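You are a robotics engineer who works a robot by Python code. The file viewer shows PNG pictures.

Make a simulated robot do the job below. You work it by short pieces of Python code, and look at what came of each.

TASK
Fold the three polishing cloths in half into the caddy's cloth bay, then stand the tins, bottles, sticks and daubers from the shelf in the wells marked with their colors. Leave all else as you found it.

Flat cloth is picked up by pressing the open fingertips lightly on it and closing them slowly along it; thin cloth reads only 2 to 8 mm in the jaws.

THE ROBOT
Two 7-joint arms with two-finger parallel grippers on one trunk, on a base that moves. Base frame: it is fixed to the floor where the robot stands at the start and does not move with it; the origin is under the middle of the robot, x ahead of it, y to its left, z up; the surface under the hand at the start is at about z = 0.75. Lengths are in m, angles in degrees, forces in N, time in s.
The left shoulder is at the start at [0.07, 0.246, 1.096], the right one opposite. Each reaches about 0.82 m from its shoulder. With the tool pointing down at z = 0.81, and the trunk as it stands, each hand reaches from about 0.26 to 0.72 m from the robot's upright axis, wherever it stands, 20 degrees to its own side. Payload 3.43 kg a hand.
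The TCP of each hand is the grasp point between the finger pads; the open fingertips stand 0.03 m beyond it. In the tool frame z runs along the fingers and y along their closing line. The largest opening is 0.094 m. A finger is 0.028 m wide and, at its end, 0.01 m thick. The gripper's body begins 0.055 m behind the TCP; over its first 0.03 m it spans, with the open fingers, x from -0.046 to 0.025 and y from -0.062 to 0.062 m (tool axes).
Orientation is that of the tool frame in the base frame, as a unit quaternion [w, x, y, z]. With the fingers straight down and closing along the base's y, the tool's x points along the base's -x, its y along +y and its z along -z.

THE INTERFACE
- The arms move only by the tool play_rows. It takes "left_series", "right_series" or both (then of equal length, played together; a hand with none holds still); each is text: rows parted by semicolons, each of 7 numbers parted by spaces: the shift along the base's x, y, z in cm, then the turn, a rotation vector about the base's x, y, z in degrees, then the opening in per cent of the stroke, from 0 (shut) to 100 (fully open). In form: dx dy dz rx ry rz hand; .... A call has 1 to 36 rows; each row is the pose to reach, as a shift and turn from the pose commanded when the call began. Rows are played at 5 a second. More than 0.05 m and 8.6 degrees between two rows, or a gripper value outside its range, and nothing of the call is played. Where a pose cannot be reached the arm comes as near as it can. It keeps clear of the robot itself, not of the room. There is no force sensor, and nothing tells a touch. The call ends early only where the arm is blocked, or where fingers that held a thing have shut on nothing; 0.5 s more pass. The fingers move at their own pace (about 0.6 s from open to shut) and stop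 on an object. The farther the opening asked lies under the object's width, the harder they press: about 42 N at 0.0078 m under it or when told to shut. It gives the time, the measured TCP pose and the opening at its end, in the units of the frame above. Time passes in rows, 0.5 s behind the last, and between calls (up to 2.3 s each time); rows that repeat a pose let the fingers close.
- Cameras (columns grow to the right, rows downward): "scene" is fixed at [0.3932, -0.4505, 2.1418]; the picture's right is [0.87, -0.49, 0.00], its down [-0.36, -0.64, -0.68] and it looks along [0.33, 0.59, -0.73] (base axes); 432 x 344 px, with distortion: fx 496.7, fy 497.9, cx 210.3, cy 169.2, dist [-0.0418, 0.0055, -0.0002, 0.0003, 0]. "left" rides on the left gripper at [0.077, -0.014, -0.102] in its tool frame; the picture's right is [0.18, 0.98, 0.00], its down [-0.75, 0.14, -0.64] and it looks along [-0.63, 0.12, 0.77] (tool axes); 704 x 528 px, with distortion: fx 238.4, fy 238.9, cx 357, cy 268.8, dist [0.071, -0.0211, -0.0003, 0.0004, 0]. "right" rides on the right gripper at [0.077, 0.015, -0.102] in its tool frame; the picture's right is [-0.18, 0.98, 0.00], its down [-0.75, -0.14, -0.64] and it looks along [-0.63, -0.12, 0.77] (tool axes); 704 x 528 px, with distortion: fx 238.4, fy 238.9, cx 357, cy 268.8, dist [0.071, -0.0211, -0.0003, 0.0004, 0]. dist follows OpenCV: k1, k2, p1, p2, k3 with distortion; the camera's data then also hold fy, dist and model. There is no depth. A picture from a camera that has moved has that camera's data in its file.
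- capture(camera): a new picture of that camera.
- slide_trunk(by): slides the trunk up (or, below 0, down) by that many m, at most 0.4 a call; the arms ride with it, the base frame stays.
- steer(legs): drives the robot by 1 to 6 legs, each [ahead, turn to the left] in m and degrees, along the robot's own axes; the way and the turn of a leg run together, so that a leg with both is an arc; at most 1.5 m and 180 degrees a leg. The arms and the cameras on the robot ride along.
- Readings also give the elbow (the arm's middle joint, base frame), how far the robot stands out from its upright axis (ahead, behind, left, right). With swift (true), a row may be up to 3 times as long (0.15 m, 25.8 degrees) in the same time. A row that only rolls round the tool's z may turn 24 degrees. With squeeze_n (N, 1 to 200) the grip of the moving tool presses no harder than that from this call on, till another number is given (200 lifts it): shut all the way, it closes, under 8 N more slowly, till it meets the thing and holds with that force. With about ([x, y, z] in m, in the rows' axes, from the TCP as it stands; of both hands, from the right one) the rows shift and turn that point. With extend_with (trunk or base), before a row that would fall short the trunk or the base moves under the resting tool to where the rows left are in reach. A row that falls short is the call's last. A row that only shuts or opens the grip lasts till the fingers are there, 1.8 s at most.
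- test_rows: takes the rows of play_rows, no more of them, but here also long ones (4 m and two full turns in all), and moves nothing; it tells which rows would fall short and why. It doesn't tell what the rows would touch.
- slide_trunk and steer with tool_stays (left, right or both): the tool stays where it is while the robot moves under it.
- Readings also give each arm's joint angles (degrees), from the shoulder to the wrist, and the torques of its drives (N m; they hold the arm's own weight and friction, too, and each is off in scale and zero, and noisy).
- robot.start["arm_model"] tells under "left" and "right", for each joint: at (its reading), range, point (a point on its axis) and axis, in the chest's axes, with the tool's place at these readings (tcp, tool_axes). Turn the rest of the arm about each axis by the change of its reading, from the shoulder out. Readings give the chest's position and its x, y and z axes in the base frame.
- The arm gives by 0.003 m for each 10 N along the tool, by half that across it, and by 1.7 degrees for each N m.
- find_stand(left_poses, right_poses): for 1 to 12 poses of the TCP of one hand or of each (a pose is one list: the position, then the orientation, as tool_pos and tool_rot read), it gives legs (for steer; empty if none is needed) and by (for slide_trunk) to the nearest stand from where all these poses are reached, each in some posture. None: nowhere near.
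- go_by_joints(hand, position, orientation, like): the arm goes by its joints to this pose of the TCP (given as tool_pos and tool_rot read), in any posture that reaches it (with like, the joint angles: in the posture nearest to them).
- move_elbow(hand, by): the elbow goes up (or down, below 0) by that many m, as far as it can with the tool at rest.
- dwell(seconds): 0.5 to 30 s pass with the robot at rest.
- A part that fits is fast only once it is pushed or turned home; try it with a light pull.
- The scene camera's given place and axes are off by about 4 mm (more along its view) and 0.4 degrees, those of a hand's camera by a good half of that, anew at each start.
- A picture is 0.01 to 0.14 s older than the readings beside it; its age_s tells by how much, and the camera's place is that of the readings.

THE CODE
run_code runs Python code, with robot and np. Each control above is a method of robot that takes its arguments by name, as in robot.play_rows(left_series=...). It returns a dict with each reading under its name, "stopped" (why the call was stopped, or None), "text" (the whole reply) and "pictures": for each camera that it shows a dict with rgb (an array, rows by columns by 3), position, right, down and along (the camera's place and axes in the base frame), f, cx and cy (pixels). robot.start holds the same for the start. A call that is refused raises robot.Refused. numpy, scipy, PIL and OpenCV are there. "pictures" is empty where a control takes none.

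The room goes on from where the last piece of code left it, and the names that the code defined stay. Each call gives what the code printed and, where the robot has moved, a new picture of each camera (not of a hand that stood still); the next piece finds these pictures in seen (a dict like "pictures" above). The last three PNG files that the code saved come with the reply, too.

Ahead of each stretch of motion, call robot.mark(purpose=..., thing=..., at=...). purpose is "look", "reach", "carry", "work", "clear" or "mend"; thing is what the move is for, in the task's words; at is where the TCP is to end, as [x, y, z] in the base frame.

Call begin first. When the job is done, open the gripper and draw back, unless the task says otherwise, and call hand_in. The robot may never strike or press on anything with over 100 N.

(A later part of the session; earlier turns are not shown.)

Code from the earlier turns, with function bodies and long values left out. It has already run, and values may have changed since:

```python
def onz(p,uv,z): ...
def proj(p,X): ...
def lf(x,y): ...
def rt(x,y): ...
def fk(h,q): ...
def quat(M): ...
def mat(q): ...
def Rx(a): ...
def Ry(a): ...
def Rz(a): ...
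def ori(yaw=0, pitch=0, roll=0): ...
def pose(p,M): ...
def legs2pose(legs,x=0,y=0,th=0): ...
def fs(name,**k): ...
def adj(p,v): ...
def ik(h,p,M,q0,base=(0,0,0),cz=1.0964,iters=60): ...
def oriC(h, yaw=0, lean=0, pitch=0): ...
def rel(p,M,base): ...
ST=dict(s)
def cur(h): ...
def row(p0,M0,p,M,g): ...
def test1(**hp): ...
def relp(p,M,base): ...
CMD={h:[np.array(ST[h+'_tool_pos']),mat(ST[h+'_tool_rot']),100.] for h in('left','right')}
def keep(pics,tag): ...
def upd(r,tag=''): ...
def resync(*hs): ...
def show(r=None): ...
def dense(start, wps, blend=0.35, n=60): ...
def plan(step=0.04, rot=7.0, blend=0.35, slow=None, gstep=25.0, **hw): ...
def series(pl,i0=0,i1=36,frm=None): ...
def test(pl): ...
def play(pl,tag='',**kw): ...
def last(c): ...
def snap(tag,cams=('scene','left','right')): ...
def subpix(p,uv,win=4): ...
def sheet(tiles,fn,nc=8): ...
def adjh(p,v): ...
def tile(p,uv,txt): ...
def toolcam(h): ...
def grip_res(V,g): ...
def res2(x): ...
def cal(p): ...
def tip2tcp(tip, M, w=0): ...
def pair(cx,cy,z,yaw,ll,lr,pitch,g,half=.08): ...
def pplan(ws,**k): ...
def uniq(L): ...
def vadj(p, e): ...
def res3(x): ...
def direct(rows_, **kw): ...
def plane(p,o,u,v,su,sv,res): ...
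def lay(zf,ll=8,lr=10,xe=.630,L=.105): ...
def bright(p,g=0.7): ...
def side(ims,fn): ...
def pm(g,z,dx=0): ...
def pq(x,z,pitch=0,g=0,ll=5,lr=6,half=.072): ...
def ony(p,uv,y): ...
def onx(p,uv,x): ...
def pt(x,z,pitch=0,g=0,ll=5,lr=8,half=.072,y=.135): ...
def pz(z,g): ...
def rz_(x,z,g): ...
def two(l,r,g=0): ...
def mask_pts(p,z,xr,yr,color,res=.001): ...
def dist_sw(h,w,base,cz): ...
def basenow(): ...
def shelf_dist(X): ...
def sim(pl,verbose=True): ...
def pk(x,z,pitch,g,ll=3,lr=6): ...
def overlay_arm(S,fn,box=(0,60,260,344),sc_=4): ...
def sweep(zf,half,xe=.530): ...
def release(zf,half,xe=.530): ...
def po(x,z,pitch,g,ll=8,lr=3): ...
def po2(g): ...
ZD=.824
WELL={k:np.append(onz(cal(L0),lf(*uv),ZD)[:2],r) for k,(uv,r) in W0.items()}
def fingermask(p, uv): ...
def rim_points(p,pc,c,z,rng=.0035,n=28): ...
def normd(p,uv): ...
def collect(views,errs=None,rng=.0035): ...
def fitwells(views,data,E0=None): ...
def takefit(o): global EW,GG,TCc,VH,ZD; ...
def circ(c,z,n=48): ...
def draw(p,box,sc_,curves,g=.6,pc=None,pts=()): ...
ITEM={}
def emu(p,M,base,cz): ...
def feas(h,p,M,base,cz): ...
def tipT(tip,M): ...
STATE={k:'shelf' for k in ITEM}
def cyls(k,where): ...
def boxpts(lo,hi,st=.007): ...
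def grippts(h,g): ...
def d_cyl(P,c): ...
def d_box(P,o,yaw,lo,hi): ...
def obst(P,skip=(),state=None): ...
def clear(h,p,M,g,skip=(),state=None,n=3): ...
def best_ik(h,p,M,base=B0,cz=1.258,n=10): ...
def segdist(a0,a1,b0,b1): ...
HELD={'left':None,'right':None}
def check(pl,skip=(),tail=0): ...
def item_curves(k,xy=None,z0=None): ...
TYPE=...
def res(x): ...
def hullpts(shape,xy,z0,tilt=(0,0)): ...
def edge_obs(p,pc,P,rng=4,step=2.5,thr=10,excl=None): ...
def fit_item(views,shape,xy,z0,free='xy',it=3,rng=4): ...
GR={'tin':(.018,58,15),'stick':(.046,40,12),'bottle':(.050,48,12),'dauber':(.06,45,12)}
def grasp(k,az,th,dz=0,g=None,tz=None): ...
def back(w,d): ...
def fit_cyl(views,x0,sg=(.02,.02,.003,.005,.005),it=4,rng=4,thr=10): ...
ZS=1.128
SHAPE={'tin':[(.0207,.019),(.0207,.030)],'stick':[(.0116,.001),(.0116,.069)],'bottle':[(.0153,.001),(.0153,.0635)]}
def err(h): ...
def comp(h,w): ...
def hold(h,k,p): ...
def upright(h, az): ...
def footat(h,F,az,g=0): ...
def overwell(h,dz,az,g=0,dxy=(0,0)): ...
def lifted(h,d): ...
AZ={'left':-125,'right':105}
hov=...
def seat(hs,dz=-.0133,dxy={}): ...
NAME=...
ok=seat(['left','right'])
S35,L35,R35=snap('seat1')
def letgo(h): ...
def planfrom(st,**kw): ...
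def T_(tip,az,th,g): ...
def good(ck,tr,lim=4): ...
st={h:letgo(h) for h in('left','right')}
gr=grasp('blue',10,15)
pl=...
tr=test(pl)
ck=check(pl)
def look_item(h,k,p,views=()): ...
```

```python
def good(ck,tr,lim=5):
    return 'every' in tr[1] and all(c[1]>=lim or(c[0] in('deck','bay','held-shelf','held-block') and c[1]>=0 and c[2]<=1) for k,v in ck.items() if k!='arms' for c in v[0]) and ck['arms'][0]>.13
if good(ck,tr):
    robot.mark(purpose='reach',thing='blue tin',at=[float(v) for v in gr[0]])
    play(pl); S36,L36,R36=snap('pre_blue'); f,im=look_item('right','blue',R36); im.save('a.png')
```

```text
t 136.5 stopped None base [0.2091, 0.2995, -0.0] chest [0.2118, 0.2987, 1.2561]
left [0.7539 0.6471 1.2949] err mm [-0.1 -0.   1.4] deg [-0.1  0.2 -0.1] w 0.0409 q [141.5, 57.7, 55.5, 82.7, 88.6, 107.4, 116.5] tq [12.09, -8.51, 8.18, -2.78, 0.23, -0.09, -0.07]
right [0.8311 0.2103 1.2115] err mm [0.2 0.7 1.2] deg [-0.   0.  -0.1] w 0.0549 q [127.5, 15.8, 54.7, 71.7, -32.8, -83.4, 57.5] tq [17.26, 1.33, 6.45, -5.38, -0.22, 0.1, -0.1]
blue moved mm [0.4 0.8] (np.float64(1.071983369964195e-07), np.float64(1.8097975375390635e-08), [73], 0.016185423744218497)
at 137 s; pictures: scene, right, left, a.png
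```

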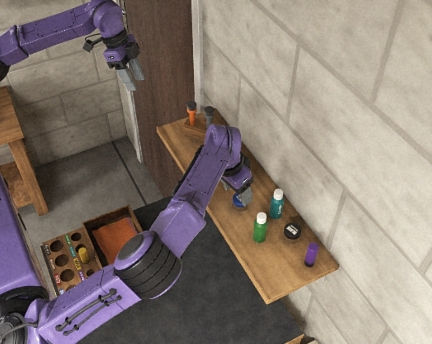

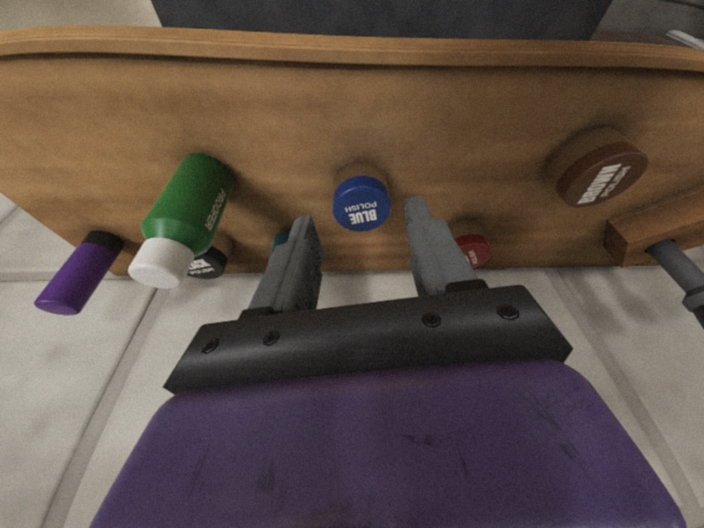

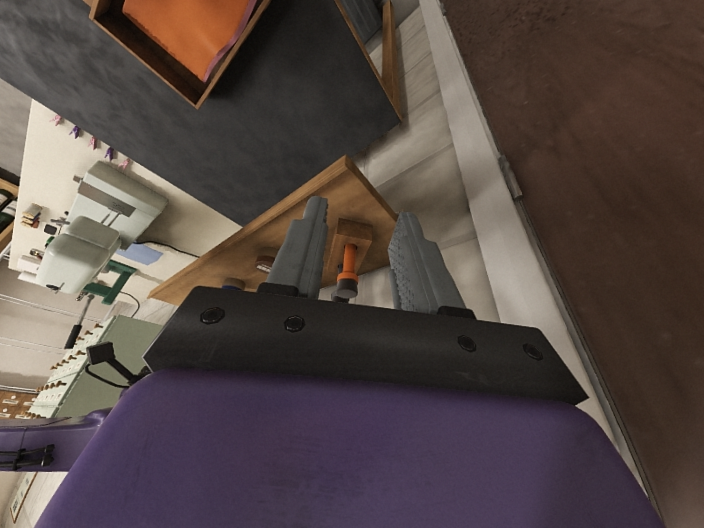

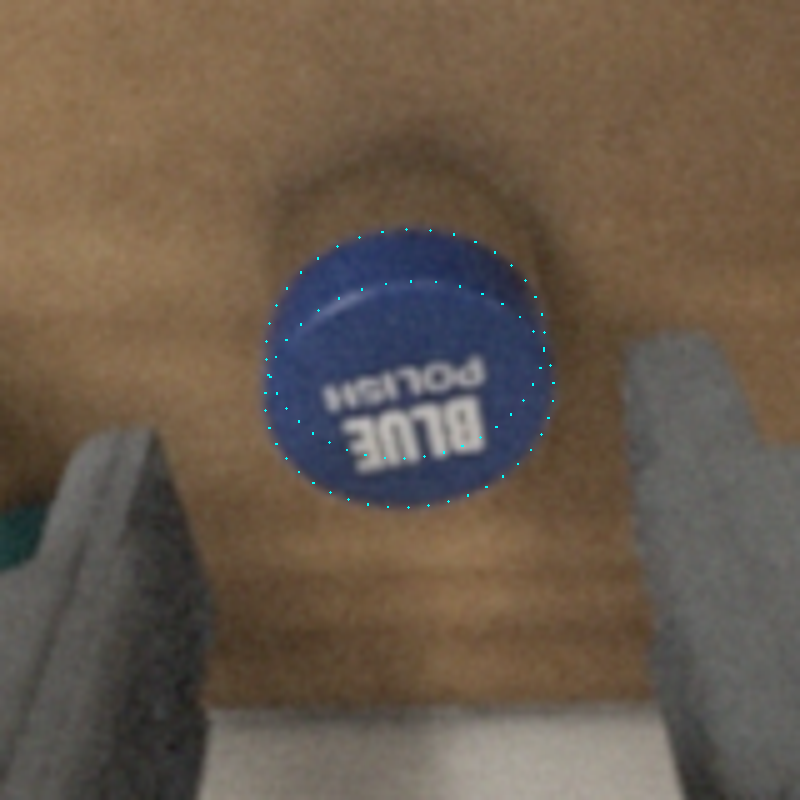

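```python
def grab(spec,sq=13):
    # spec: hand -> (item, az, pitch)
    tg={h:comp(h,grasp(*v)) for h,v in spec.items()}
    pl=plan(step=.016,**{h:[w] for h,w in tg.items()})
    for h,w in tg.items(): pl[h]+=[(w[0],w[1],w[2]),(w[0],w[1],0)]
    tr=test(pl)
    if 'every' not in tr[1]: print(tr); return False
    robot.mark(purpose='reach',thing=' and '.join(NAME[v[0]] for v in spec.values()),at=[float(v) for v in list(tg.values())[0][0]])
    play(pl,squeeze_n=sq); ims=[]; ok=True
    for h,v in spec.items():
        p=snap('grip_'+v[0],(h,))[0]; f=hold(h,v[0],p); ims.append(draw(p,(280,130,440,290),4,[(f[5],'cyan')],.8))
        o_=HELD[h]['foot']+HELD[h]['ax']*(.03-HELD[h]['foot'][2])/HELD[h]['ax'][2]
        ok&=abs(ST[h+'_grip_width']-WID[TYPE[v[0]]])<.003 and np.abs(o_[:2]).max()<.003
    side(ims,'b.png'); return ok
WID={'tin':.041,'stick':.023,'bottle':.030,'dauber':.028}
def carry(pl,hs,tag):
    tr=test(pl); print(tr); ck=check(pl)
    if not good(ck,tr): return None
    robot.mark(purpose='carry',thing=' and '.join(NAME[HELD[h]['k']] for h in hs),at=[float(v) for v in pl[hs[0]][-1][0]])
    play(pl); ps=snap(tag,hs); side([hov(h,p) for h,p in zip(hs,ps)],'a.png'); return ps
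ITEM['blue'][:2]=f[0]
if grab({'right':('blue',10,15)}):
    AZ['right']=105
    pl=plan(right=[lifted('right',[-.008,0,.032]),footat('right',[.70,.20,1.155],20),footat('right',[.52,.28,.92],78),overwell('right',.034,105,dxy=(.018,-.012)),overwell('right',.008,105)],step=.042,rot=7.5,slow=[.5,1,1,.8,.4])
    ps=carry(pl,('right',),'hover_blue')
```

```text
t 139.3 stopped None base [0.2091, 0.2995, -0.0] chest [0.2118, 0.2984, 1.2555]
left [0.754  0.6469 1.2948] err mm [-0.  -0.2  1.3] deg [-0.   0.1 -0.1] w 0.0409 q [141.5, 57.7, 55.5, 82.6, 88.6, 107.4, 116.5] tq [11.71, -7.59, 8.09, -2.68, 0.15, -0.06, -0.05]
right [0.84   0.2111 1.1764] err mm [-0.  -0.1  1.1] deg [-0.1  0.   0.1] w 0.041 q [123.8, 15.3, 54.3, 71.3, -36.5, -79.7, 56.8] tq [17.78, 1.1, 6.95, -5.82, -0.13, 0.08, -0.08]
blue foot in tool [ 0.0043 -0.0008  0.049 ] fit (array([0.8485, 0.2118]), np.float64(2.3728671558027185e-06), np.float64(5.588173971303871e-07), [52], 0.22536404110054775) axis offset at tip level [-0.0008 -0.0008  0.03  ]
(21, 'every row is in reach')
  right ([('held-shelf', 6, 0), ('held-deck', 8, 20), ('held-white', 13, 18), ('shelf', 21, 0)], 'ikerr', 0.0001, 'dq', 12, [93.0, -6.0, 53.0, 122.0, -106.0, -52.0, 48.0])
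  arms (0.314, 19)
t 144.0 stopped None base [0.2091, 0.2995, -0.0] chest [0.2117, 0.2986, 1.255]
left [0.7539 0.647  1.2948] err mm [-0.1 -0.1  1.3] deg [-0.   0.1 -0.1] w 0.0409 q [141.5, 57.6, 55.5, 82.5, 88.6, 107.5, 116.4] tq [11.71, -7.18, 7.5, -2.63, 0.22, -0.03, -0.02]
right [0.3887 0.3751 0.8806] err mm [0.4 0.3 1.5] deg [-0.   0.1  0.1] w 0.041 q [92.9, -5.6, 53.3, 122.1, -105.1, -51.9, 47.1] tq [9.57, 0.11, 7.22, 1.4, -0.17, 0.12, 0.01]
right blue foot-well mm [0.3 0.2 9.5]
at 144 s; pictures: scene, right, b.png, a.png
```

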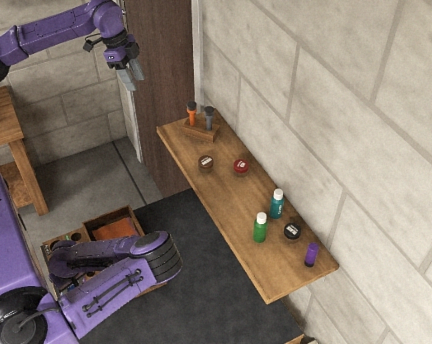

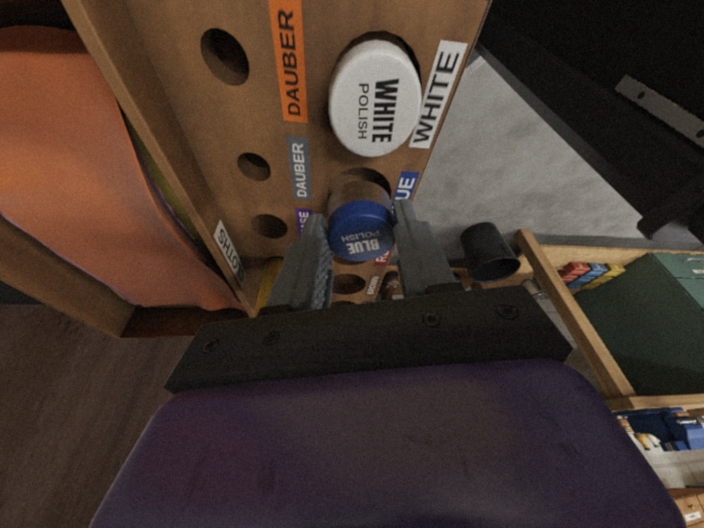

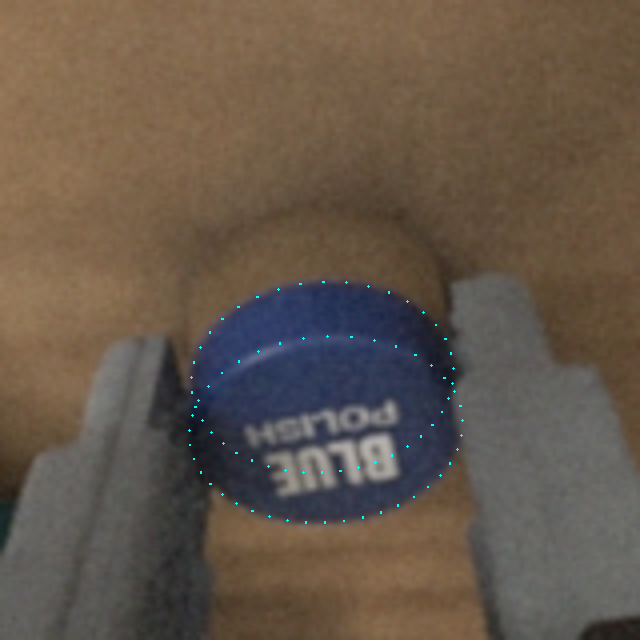

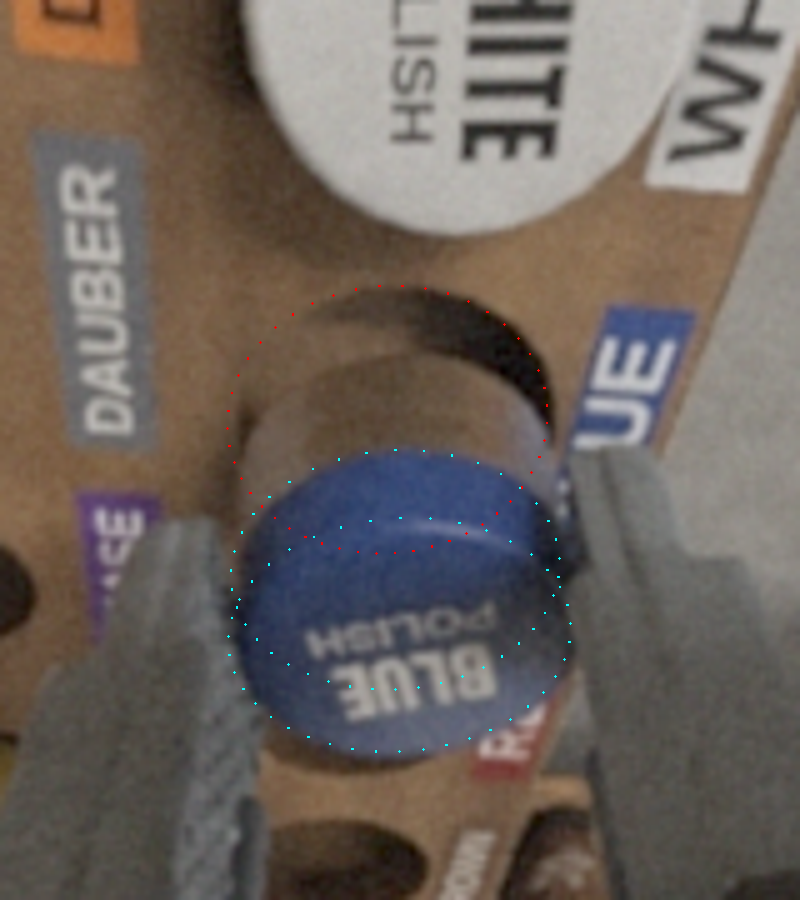

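```python
import inspect
ok=seat(['right']); print(ok)
p=snap('seat_blue',('right',))[0]
side([hov('right',p)],'a.png')
import copy
hb=HELD['right']; 
st={'right':letgo('right')}
gr=grasp('brown',25,15)
pl=planfrom(st,right=[back(st['right'],.028),T_([.52,.235,.93],75,15,58),T_([.70,.30,1.19],28,15,58),back(gr,.09),back(gr,.035)],step=.042,rot=7.5,slow=[.5,1,1,1,.6],blend=[.25,.4,.4,.4])
tr=test(pl); print(tr); ck=check(pl); print(good(ck,tr))
```

```text
t 145.6 stopped None base [0.2091, 0.2995, -0.0] chest [0.2117, 0.2985, 1.255]
left [0.7539 0.647  1.2948] err mm [-0.1 -0.1  1.3] deg [-0.   0.1 -0.1] w 0.0409 q [141.5, 57.6, 55.5, 82.5, 88.6, 107.5, 116.4] tq [11.68, -7.69, 7.58, -2.48, 0.13, -0.04, -0.06]
right [0.3885 0.3751 0.8572] err mm [0.7 0.5 0.9] deg [-0.   0.1  0.1] w 0.041 q [89.7, -6.7, 50.6, 119.2, -108.8, -50.7, 47.4] tq [9.45, -0.14, 7.35, 1.58, -0.22, 0.14, -0.1]
right extra give mm [ 0.2  0.3 -0.6]
True
right blue foot-well mm [  0.1   0.2 -13.9]
(22, 'every row is in reach')
  right ([('deck', 1, 0), ('blue', 5, 0), ('white', 17, 2), ('brown', 24, 21)], 'ikerr', 0.0001, 'dq', 16, [121.0, -7.0, 60.0, 51.0, -26.0, -88.0, 49.0])
  arms (0.295, 19)
True
at 146 s; pictures: scene, right, a.png
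```

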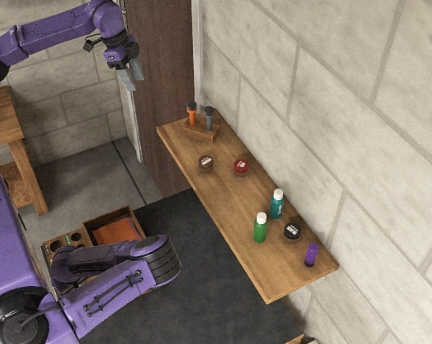

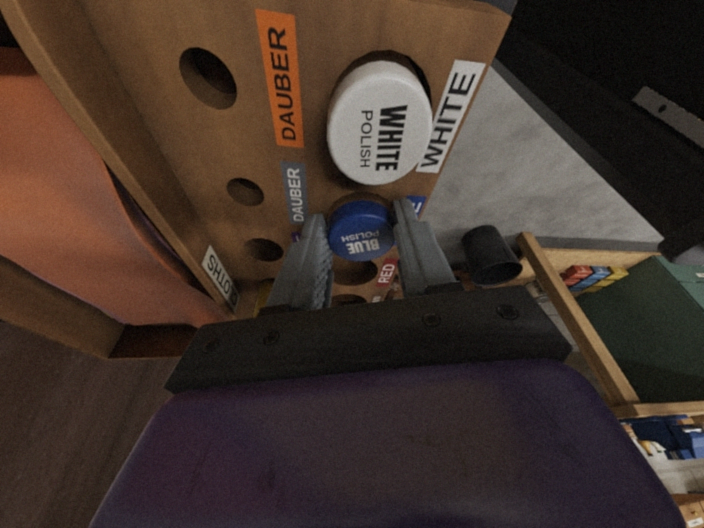

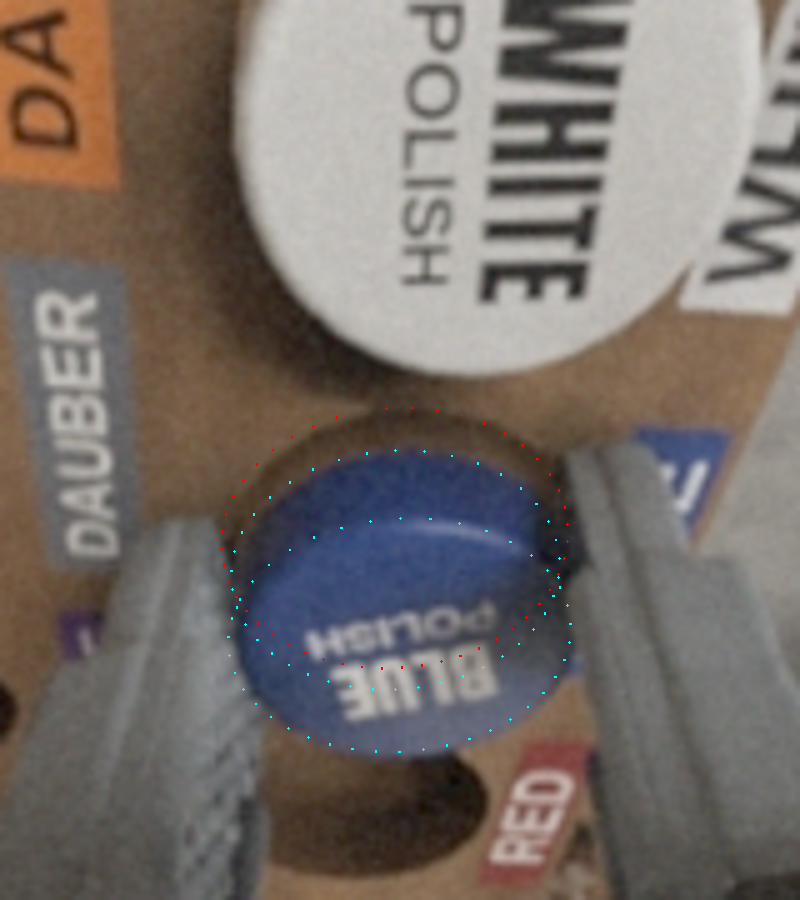

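```python
def leave_and_reach(pl,h,kold,knew):
    robot.mark(purpose='clear',thing=NAME[kold],at=[float(v) for v in pl[h][0][0]])
    r=play({a:L[:1] for a,L in pl.items()})
    robot.mark(purpose='reach',thing=NAME[knew],at=[float(v) for v in pl[h][-1][0]])
    return play({a:L[1:] for a,L in pl.items()})
leave_and_reach(pl,'right','blue','brown')
p=snap('pre_brown',('right',))[0]
f,im=look_item('right','brown',p); side([im],'a.png')
```

```text
t 146.3 stopped None base [0.2091, 0.2995, -0.0] chest [0.2117, 0.2984, 1.2559]
left [0.7538 0.647  1.2948] err mm [-0.2 -0.1  1.3] deg [-0.   0.1 -0.1] w 0.0409 q [141.5, 57.7, 55.5, 82.7, 88.6, 107.3, 116.5] tq [11.72, -7.21, 7.27, -2.0, 0.16, -0.08, -0.09]
right [0.3882 0.3747 0.8569] err mm [0.4 0.1 0.6] deg [-0.1 -0.2  0.1] w 0.0541 q [88.7, -6.4, 50.8, 119.1, -108.9, -52.0, 47.4] tq [9.29, 0.75, 7.42, 1.7, -0.06, 0.11, -0.09]
t 150.9 stopped None base [0.2091, 0.2995, -0.0] chest [0.2118, 0.2988, 1.2561]
left [0.754  0.6473 1.2947] err mm [-0.   0.2  1.2] deg [-0.1  0.2 -0.1] w 0.0409 q [141.5, 57.8, 55.5, 82.7, 88.5, 107.3, 116.5] tq [11.38, -7.69, 7.74, -2.29, 0.14, -0.09, -0.07]
right [0.82   0.3644 1.2117] err mm [0.3 0.4 1.4] deg [-0.1 -0.1 -0.1] w 0.0541 q [120.4, -6.5, 61.2, 50.3, -27.1, -88.2, 49.7] tq [17.79, 3.93, 5.08, -5.34, -0.23, 0.12, -0.18]
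brown moved mm [-1.4  0.5] (np.float64(-1.9402490457285337e-07), np.float64(-2.5022919679309302e-08), [63], 0.2523220771222441)
at 151 s; pictures: scene, right, a.png
```

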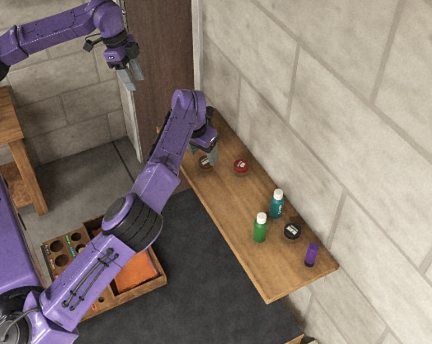

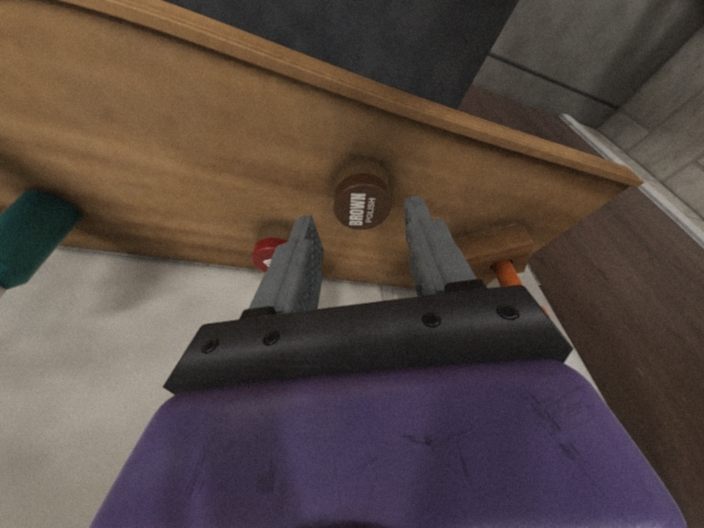

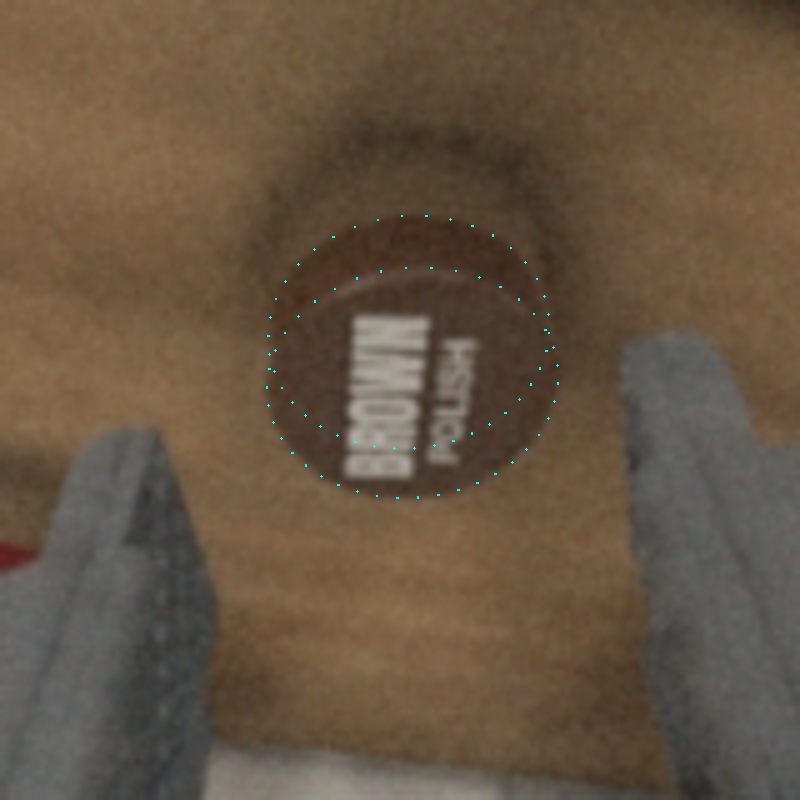

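```python
ITEM['brown'][:2]=f[0]
if grab({'right':('brown',25,15)}):
    for az in (105,100,110):
        AZ['right']=az
        pl=plan(right=[lifted('right',[-.008,0,.032]),footat('right',[.70,.36,1.155],32),footat('right',[.52,.40,.94],80),overwell('right',.05,az,dxy=(.004,-.04)),overwell('right',.008,az)],step=.042,rot=7.5,slow=[.5,1,1,.8,.4])
        print(az,test(pl)); ck=check(pl)
```

```text
t 153.5 stopped None base [0.2091, 0.2995, -0.0] chest [0.2117, 0.2986, 1.2561]
left [0.7538 0.6471 1.2948] err mm [-0.2 -0.   1.3] deg [-0.   0.1 -0.1] w 0.0409 q [141.5, 57.8, 55.5, 82.7, 88.6, 107.3, 116.5] tq [11.48, -7.46, 7.46, -2.37, 0.16, -0.08, -0.01]
right [0.8259 0.3681 1.176 ] err mm [-0.2  0.2  0.9] deg [-0.1 -0.1  0. ] w 0.041 q [117.5, -7.5, 58.9, 50.6, -29.3, -83.5, 48.2] tq [18.43, 4.16, 5.04, -5.2, -0.13, -0.02, -0.09]
brown foot in tool [ 0.0046 -0.0004  0.0485] fit (array([0.8335, 0.3711]), np.float64(1.1364309936058428e-06), np.float64(2.7572262076597667e-07), [47], 0.23398851424678924) axis offset at tip level [-0.0004 -0.0004  0.03  ]
105 (21, 'every row is in reach')
  right ([('held-shelf', 6, 0), ('held-deck', 8, 20), ('held-yellow', 12, 15), ('shelf', 21, 0)], 'ikerr', 0.0001, 'dq', 13, [85.0, -21.0, 60.0, 98.0, -91.0, -57.0, 36.0])
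  arms (0.244, 17)
100 (21, 'every row is in reach')
  right ([('held-shelf', 6, 0), ('held-deck', 8, 20), ('held-yellow', 13, 15), ('shelf', 21, 0)], 'ikerr', 0.0001, 'dq', 13, [84.0, -21.0, 60.0, 98.0, -93.0, -59.0, 43.0])
  arms (0.242, 17)
110 (21, 'every row is in reach')
  right ([('held-shelf', 6, 0), ('held-deck', 8, 20), ('held-yellow', 11, 15), ('shelf', 21, 0)], 'ikerr', 0.0001, 'dq', 14, [85.0, -21.0, 60.0, 97.0, -88.0, -56.0, 29.0])
  arms (0.245, 17)
at 154 s; pictures: scene, right, b.png
```

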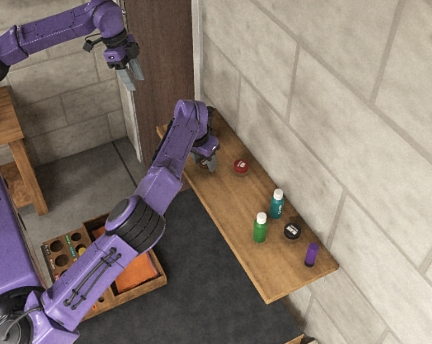

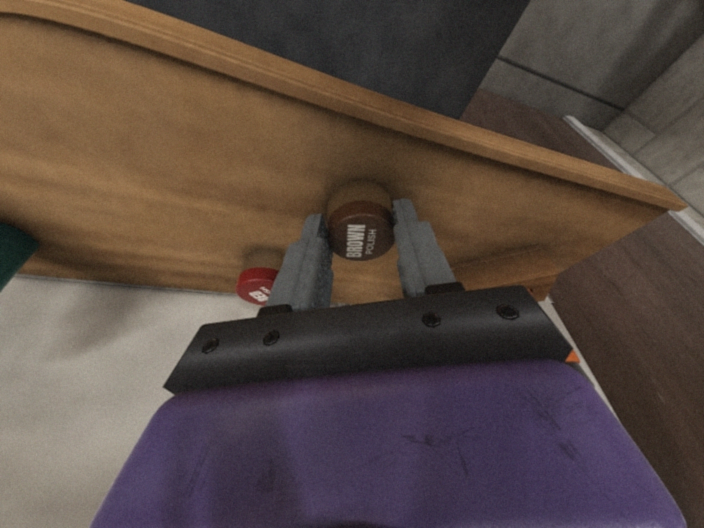

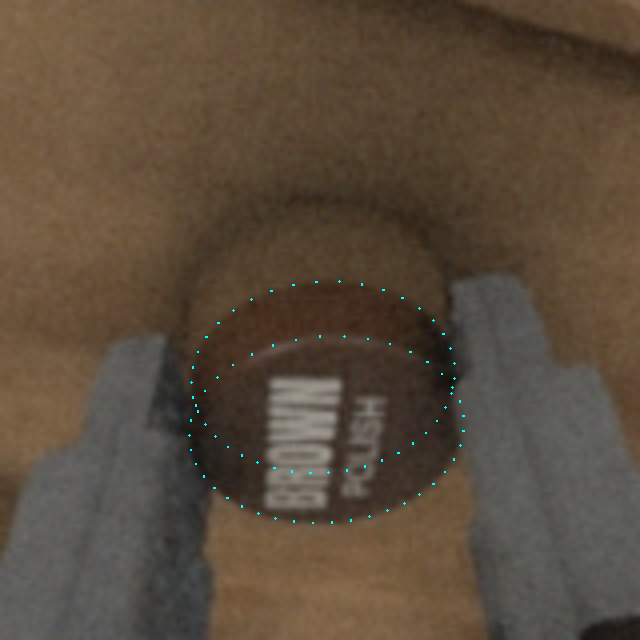

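```python
AZ['right']=az=102
pl=plan(right=[lifted('right',[-.008,0,.032]),footat('right',[.70,.36,1.155],32),footat('right',[.50,.385,.945],82),overwell('right',.055,az,dxy=(.002,-.04)),overwell('right',.008,az)],step=.042,rot=7.5,slow=[.5,1,1,.8,.4])
ps=carry(pl,('right',),'hov_brown')
```

```text
(21, 'every row is in reach')
  right ([('held-shelf', 6, 0), ('held-deck', 8, 20), ('held-yellow', 20, 15), ('shelf', 21, 0)], 'ikerr', 0.0001, 'dq', 14, [84.0, -21.0, 60.0, 98.0, -92.0, -58.0, 40.0])
  arms (0.239, 16)
t 158.2 stopped None base [0.2091, 0.2995, -0.0] chest [0.2116, 0.2986, 1.2556]
left [0.7538 0.6472 1.2947] err mm [-0.2  0.1  1.2] deg [-0.   0.1 -0.1] w 0.0409 q [141.5, 57.7, 55.5, 82.6, 88.5, 107.4, 116.5] tq [12.47, -8.09, 7.79, -2.54, 0.14, -0.01, -0.1]
right [0.3926 0.4932 0.8802] err mm [-0.   0.2  1.5] deg [-0.   0.2  0.2] w 0.041 q [80.4, -18.8, 62.4, 98.4, -92.8, -62.9, 39.9] tq [8.9, -1.06, 9.25, 0.8, -0.24, 0.02, -0.06]
right brown foot-well mm [-0.2  0.2  9.5]
at 158 s; pictures: scene, right, a.png
```

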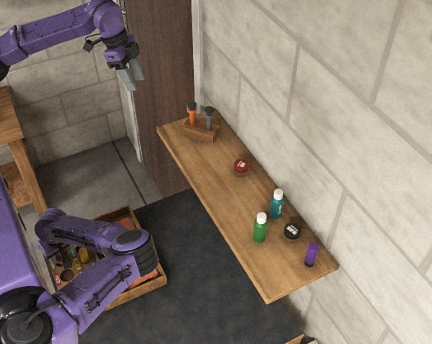

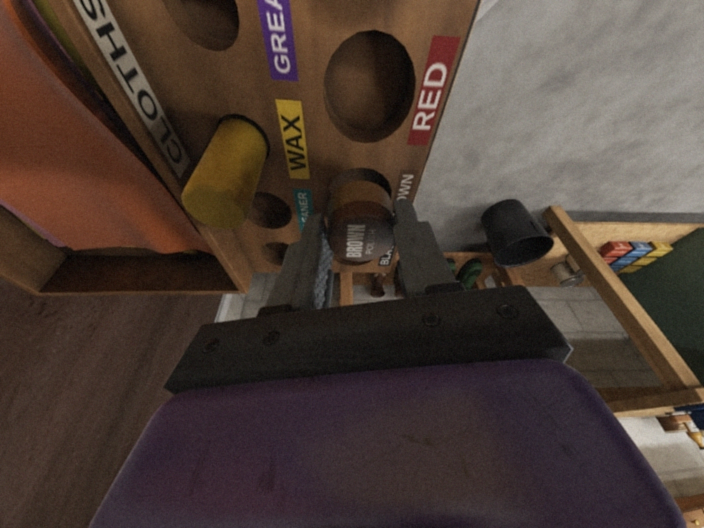

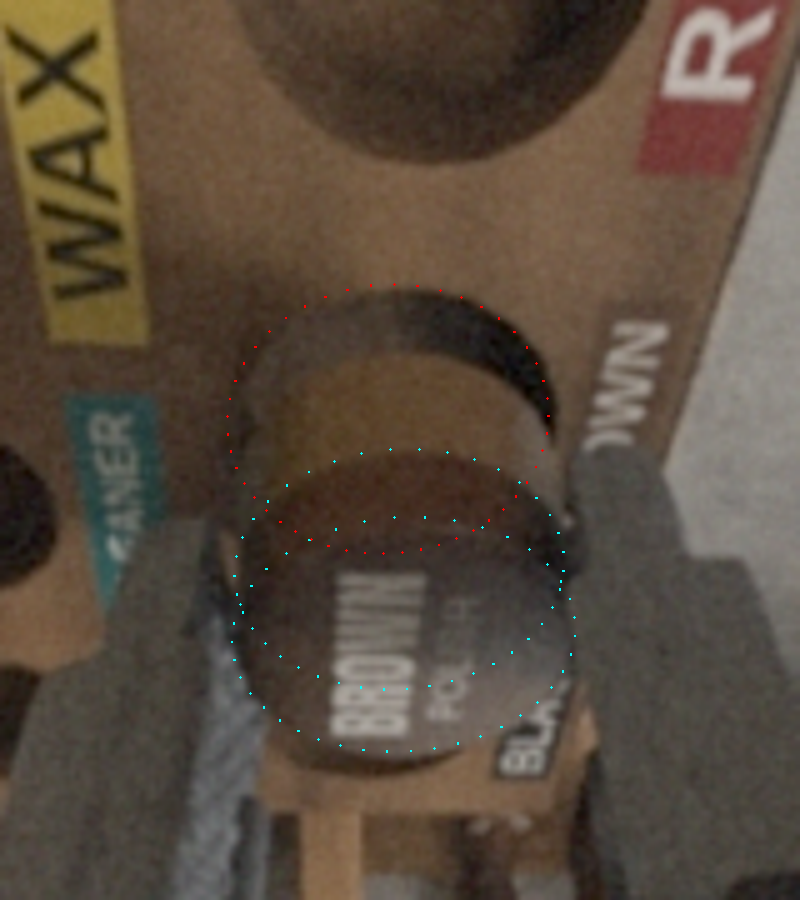

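```python
p=ps[0]; w=np.array([*WELL['brown'][:2],ZD])
uv=np.array(proj(p,w)).ravel(); print(uv)
w2=onz(p,uv+[1.4,.8],ZD); print((np.array(w2).ravel()-w)*1000)
```

```text
[354.1688 201.3949]
[-0.9987  0.6923  0.    ]
at 158 s; pictures: none, as the robot has not moved
```

```python
ok=seat(['right'],dxy={'right':(-.0008,.0005)}); print(ok)
p=snap('seat_brown',('right',))[0]
side([hov('right',p)],'a.png')
st={'right':letgo('right')}
for th in (18,21,24):
    gr=grasp('red',20,th,tz=.021)
    pl=planfrom(st,right=[back(st['right'],.034),T_([.40,.44,.885],98,15,58),T_([.52,.36,.96],75,15,58),T_([.70,.27,1.19],24,17,58),back(gr,.09),back(gr,.035),gr],step=.042,rot=7.5,slow=[.5,.8,1,1,1,.6,1],blend=[.25,.4,.4,.4,.4,.1])
    tr=test(pl); print(th,tr); ck=check(pl); print(good(ck,tr))
```

```text
t 159.7 stopped None base [0.2091, 0.2995, -0.0] chest [0.2117, 0.2986, 1.2563]
left [0.7538 0.6471 1.2948] err mm [-0.2 -0.   1.3] deg [-0.   0.1 -0.1] w 0.0409 q [141.5, 57.8, 55.5, 82.7, 88.5, 107.3, 116.5] tq [11.76, -7.74, 7.9, -2.33, 0.19, -0.07, -0.06]
right [0.3927 0.4938 0.8571] err mm [0.8 0.6 1.2] deg [-0.   0.   0.2] w 0.041 q [70.7, -16.1, 63.4, 95.4, -98.2, -67.8, 37.9] tq [8.63, -3.79, 8.72, 2.24, -0.19, 0.21, -0.11]
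right extra give mm [ 0.9  0.3 -0.3]
True
right brown foot-well mm [  0.    0.8 -13.6]
18 (24, 'every row is in reach')
  right ([('deck', 0, 0), ('brown', 5, 0), ('yellow', 5, 3), ('red', 7, 23)], 'ikerr', 0.0001, 'dq', 19, [102.0, -9.0, 81.0, 25.0, -51.0, -95.0, 43.0])
  arms (0.249, 3)
True
21 (24, 'every row is in reach')
  right ([('deck', 0, 0), ('yellow', 5, 3), ('brown', 5, 0), ('red', 7, 23)], 'ikerr', 0.0001, 'dq', 16, [103.0, -3.0, 82.0, 37.0, -56.0, -90.0, 47.0])
  arms (0.249, 3)
True
24 (24, 'every row is in reach')
  right ([('deck', 0, 0), ('yellow', 5, 3), ('brown', 5, 0), ('red', 7, 23)], 'ikerr', 0.0002, 'dq', 13, [103.0, 1.0, 82.0, 45.0, -60.0, -85.0, 49.0])
  arms (0.249, 3)
True
at 160 s; pictures: scene, right, a.png
```

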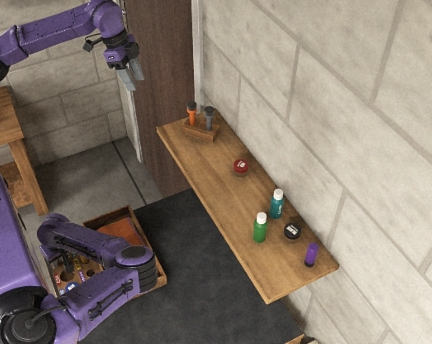

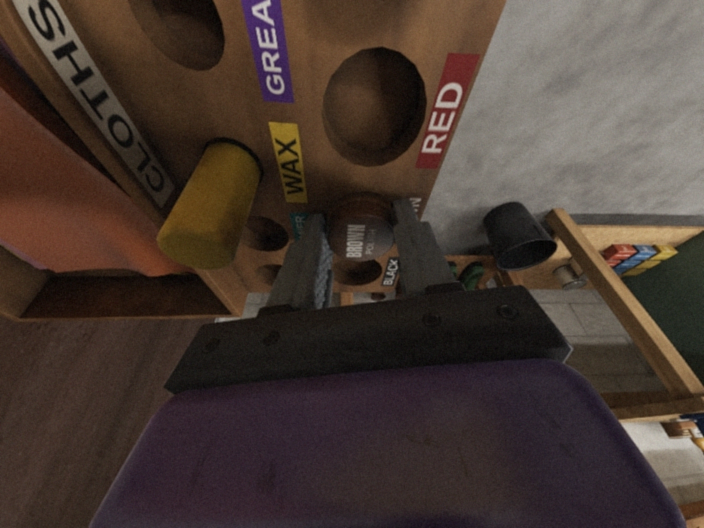

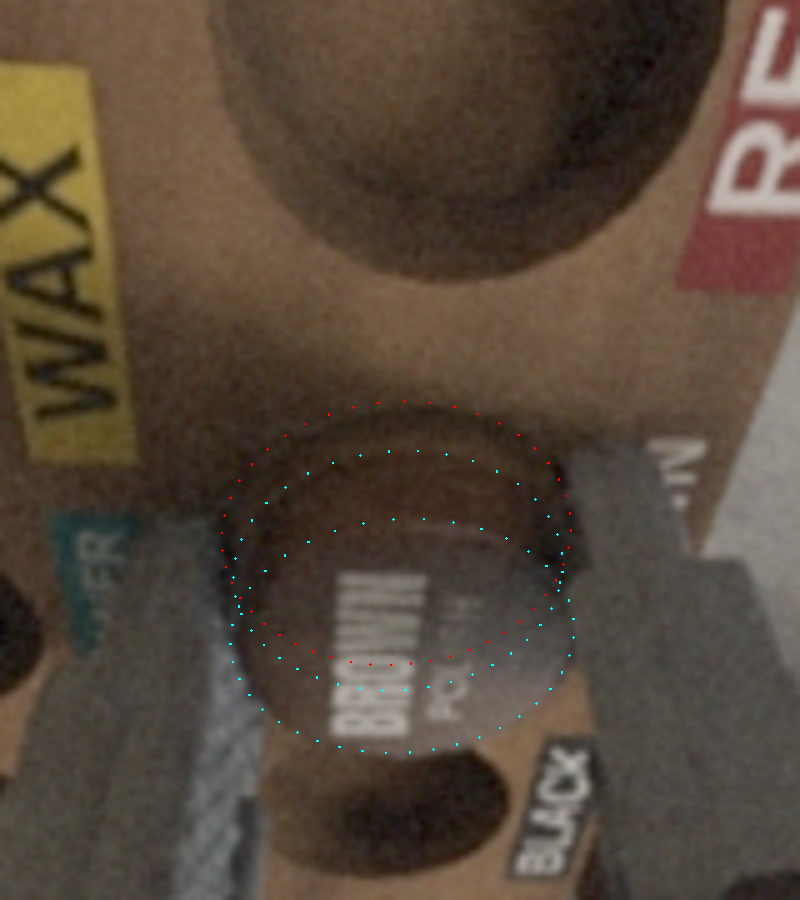

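```python
gr=grasp('red',20,21,tz=.021)
for w1,w2 in (([.397,.465,.905],[.52,.37,.98]),([.395,.45,.90],[.50,.37,.97]),([.40,.475,.90],[.52,.39,.99])):
    pl=planfrom(st,right=[T_(w1,98,15,58),T_(w2,75,15,58),T_([.70,.28,1.19],26,18,58),back(gr,.09),back(gr,.035)],step=.042,rot=7.5,slow=[.6,1,1,1,.6],blend=[.3,.4,.4,.4])
    tr=test(pl); print(tr); ck=check(pl); print(good(ck,tr))
```

```text
(23, 'every row is in reach')
  right ([('deck', 0, 0), ('brown', 5, 0), ('yellow', 8, 2), ('red', 25, 22)], 'ikerr', 0.0002, 'dq', 15, [106.0, -0.0, 84.0, 42.0, -55.0, -94.0, 50.0])
  arms (0.236, 4)
True
(23, 'every row is in reach')
  right ([('deck', 0, 0), ('brown', 5, 1), ('yellow', 5, 2), ('red', 25, 22)], 'ikerr', 0.0002, 'dq', 15, [106.0, -0.0, 84.0, 42.0, -55.0, -94.0, 50.0])
  arms (0.244, 4)
True
(23, 'every row is in reach')
  right ([('deck', 0, 0), ('brown', 5, 0), ('yellow', 9, 2), ('red', 25, 22)], 'ikerr', 0.0002, 'dq', 15, [106.0, -0.0, 85.0, 42.0, -55.0, -94.0, 51.0])
  arms (0.234, 4)
True
at 160 s; pictures: scene
```

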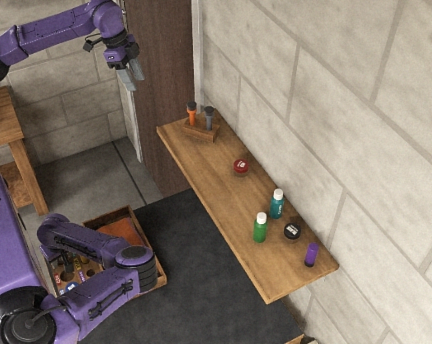

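```python
for w1,w2 in (([.389,.492,.905],[.52,.40,1.0]),([.39,.485,.91],[.52,.39,1.0]),([.392,.495,.91],[.53,.40,1.0])):
    pl=planfrom(st,right=[T_(w1,100,15,58),T_(w2,75,15,58),T_([.70,.29,1.19],26,18,58),back(gr,.09),back(gr,.035)],step=.042,rot=7.5,slow=[.6,1,1,1,.6],blend=[.25,.4,.4,.4])
    tr=test(pl); print(tr); ck=check(pl); print(good(ck,tr))
```

```text
(23, 'every row is in reach')
  right ([('deck', 0, 0), ('brown', 5, 1), ('yellow', 10, 0), ('red', 25, 22)], 'ikerr', 0.0002, 'dq', 15, [105.0, -0.0, 86.0, 42.0, -56.0, -95.0, 51.0])
  arms (0.218, 4)
True
(23, 'every row is in reach')
  right ([('deck', 0, 0), ('brown', 5, 1), ('yellow', 10, 0), ('red', 25, 22)], 'ikerr', 0.0002, 'dq', 15, [105.0, -0.0, 85.0, 42.0, -56.0, -94.0, 51.0])
  arms (0.219, 4)
True
(23, 'every row is in reach')
  right ([('deck', 0, 0), ('brown', 5, 0), ('yellow', 10, 0), ('red', 25, 22)], 'ikerr', 0.0002, 'dq', 15, [105.0, -0.0, 86.0, 42.0, -56.0, -95.0, 51.0])
  arms (0.215, 4)
True
at 160 s; pictures: scene
```

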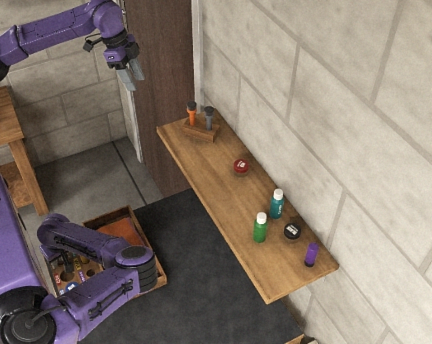

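```python
pl=planfrom(st,right=[T_([.39,.487,.91],100,15,58),T_([.52,.39,1.0],75,15,58),T_([.70,.29,1.19],26,18,58),back(gr,.09),back(gr,.035)],step=.042,rot=7.5,slow=[.6,1,1,1,.6],blend=[.25,.4,.4,.4])
tr=test(pl); ck=check(pl)
if good(ck,tr):
    leave_and_reach(pl,'right','brown','red')
    p=snap('pre_red',('right',))[0]
    f,im=look_item('right','red',p); side([im],'a.png')
```

```text
right ([('deck', 0, 0), ('brown', 5, 1), ('yellow', 10, 0), ('red', 25, 22)], 'ikerr', 0.0002, 'dq', 15, [105.0, -0.0, 85.0, 42.0, -56.0, -94.0, 51.0])
  arms (0.218, 4)
t 160.2 stopped None base [0.2091, 0.2995, -0.0] chest [0.2116, 0.2985, 1.2563]
left [0.7538 0.6471 1.2948] err mm [-0.2 -0.   1.3] deg [-0.   0.1 -0.1] w 0.0409 q [141.4, 57.8, 55.5, 82.7, 88.5, 107.3, 116.5] tq [12.09, -7.16, 7.28, -2.59, 0.16, -0.06, -0.03]
right [0.3922 0.4932 0.8569] err mm [ 0.3 -0.   1. ] deg [-0.   0.   0.2] w 0.0541 q [70.7, -16.1, 63.3, 95.6, -98.3, -67.8, 38.0] tq [9.08, -2.79, 8.73, 2.66, -0.06, 0.12, -0.11]
t 165.2 stopped None base [0.2091, 0.2995, -0.0] chest [0.2116, 0.2986, 1.2563]
left [0.7538 0.6471 1.2948] err mm [-0.2 -0.   1.3] deg [-0.   0.1 -0.1] w 0.0409 q [141.5, 57.8, 55.5, 82.7, 88.5, 107.3, 116.5] tq [11.78, -7.5, 7.22, -2.23, 0.2, -0.03, -0.03]
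right [0.8893 0.3052 1.2113] err mm [0.2 0.7 1.6] deg [-0.   0.   0.3] w 0.0541 q [105.9, -0.6, 84.4, 40.8, -54.4, -94.4, 49.8] tq [19.26, 2.49, 5.65, -1.55, -0.29, 0.19, -0.08]
red moved mm [-0.6  0.4] (np.float64(-5.232505799028675e-09), np.float64(1.685090850821453e-08), [64], 0.27266631180206957)
at 165 s; pictures: scene, right, a.png
```

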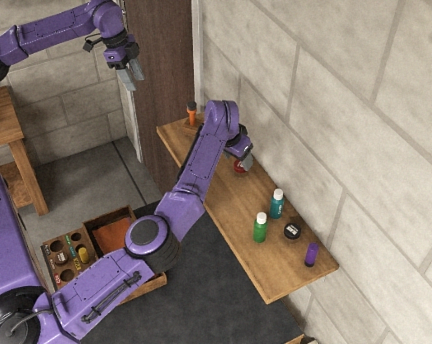

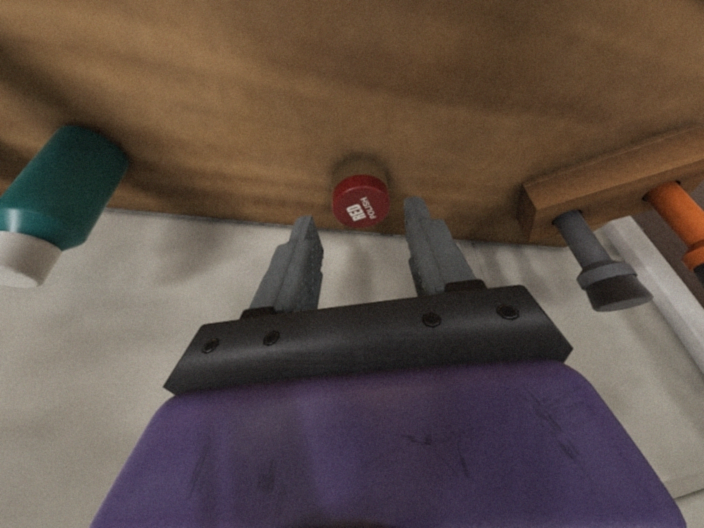

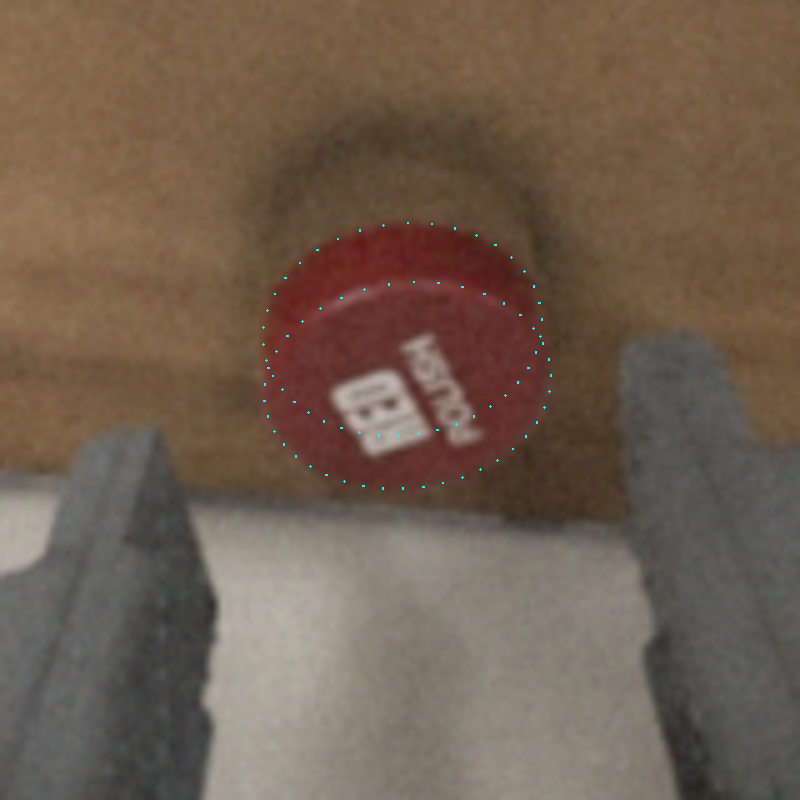

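```python
PRED=p
ITEM['red'][:2]=f[0]
if grab({'right':('red',20,21,.0015)}):
    AZ['right']=az=103
    pl=plan(right=[lifted('right',[-.010,0,.032]),footat('right',[.70,.29,1.155],26),footat('right',[.51,.33,.935],80),overwell('right',.042,az,dxy=(.006,-.03)),overwell('right',.008,az)],step=.042,rot=7.5,slow=[.5,1,1,.8,.4])
    ps=carry(pl,('right',),'hov_red')
```

```text
t 167.8 stopped None base [0.2091, 0.2995, -0.0] chest [0.2119, 0.2985, 1.2563]
left [0.7541 0.6471 1.2947] err mm [ 0.1 -0.   1.2] deg [-0.1  0.2 -0.1] w 0.0409 q [141.5, 57.8, 55.5, 82.7, 88.5, 107.3, 116.5] tq [11.86, -7.79, 7.64, -2.58, 0.16, -0.08, -0.04]
right [0.9006 0.3087 1.1764] err mm [0.5 0.1 1. ] deg [-0.1  0.2  0. ] w 0.041 q [102.9, -2.9, 82.1, 37.1, -56.0, -90.1, 46.8] tq [21.14, 1.52, 5.96, -2.28, -0.08, 0.02, -0.08]
red foot in tool [ 0.0064 -0.0005  0.0493] fit (array([0.9116, 0.3122]), np.float64(3.317542016822409e-06), np.float64(8.613798149011281e-07), [49], 0.4932443137366107) axis offset at tip level [-0.001  -0.0005  0.03  ]
(23, 'every row is in reach')
  right ([('held-shelf', 5, 0), ('held-blue', 8, 20), ('held-deck', 8, 22), ('held-brown', 19, 22)], 'ikerr', 0.0002, 'dq', 16, [72.0, -0.0, 64.0, 114.0, -108.0, -65.0, 40.0])
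  arms (0.296, 20)
t 172.9 stopped None base [0.2091, 0.2995, -0.0] chest [0.2117, 0.2986, 1.2571]
left [0.7538 0.6471 1.2948] err mm [-0.2 -0.   1.3] deg [-0.   0.1 -0.1] w 0.0409 q [141.2, 57.9, 55.7, 82.8, 88.4, 107.3, 116.6] tq [12.17, -7.46, 7.83, -1.96, 0.21, -0.06, -0.05]
right [0.3915 0.4305 0.8802] err mm [ 0.3 -0.2  1.1] deg [-0.  -0.5  0.1] w 0.041 q [70.6, 0.5, 65.0, 114.1, -108.3, -67.2, 39.6] tq [9.18, -2.92, 8.2, 3.26, -0.18, 0.23, -0.14]
right red foot-well mm [ 0.6 -0.3  9.1]
at 173 s; pictures: scene, right, b.png, a.png
```

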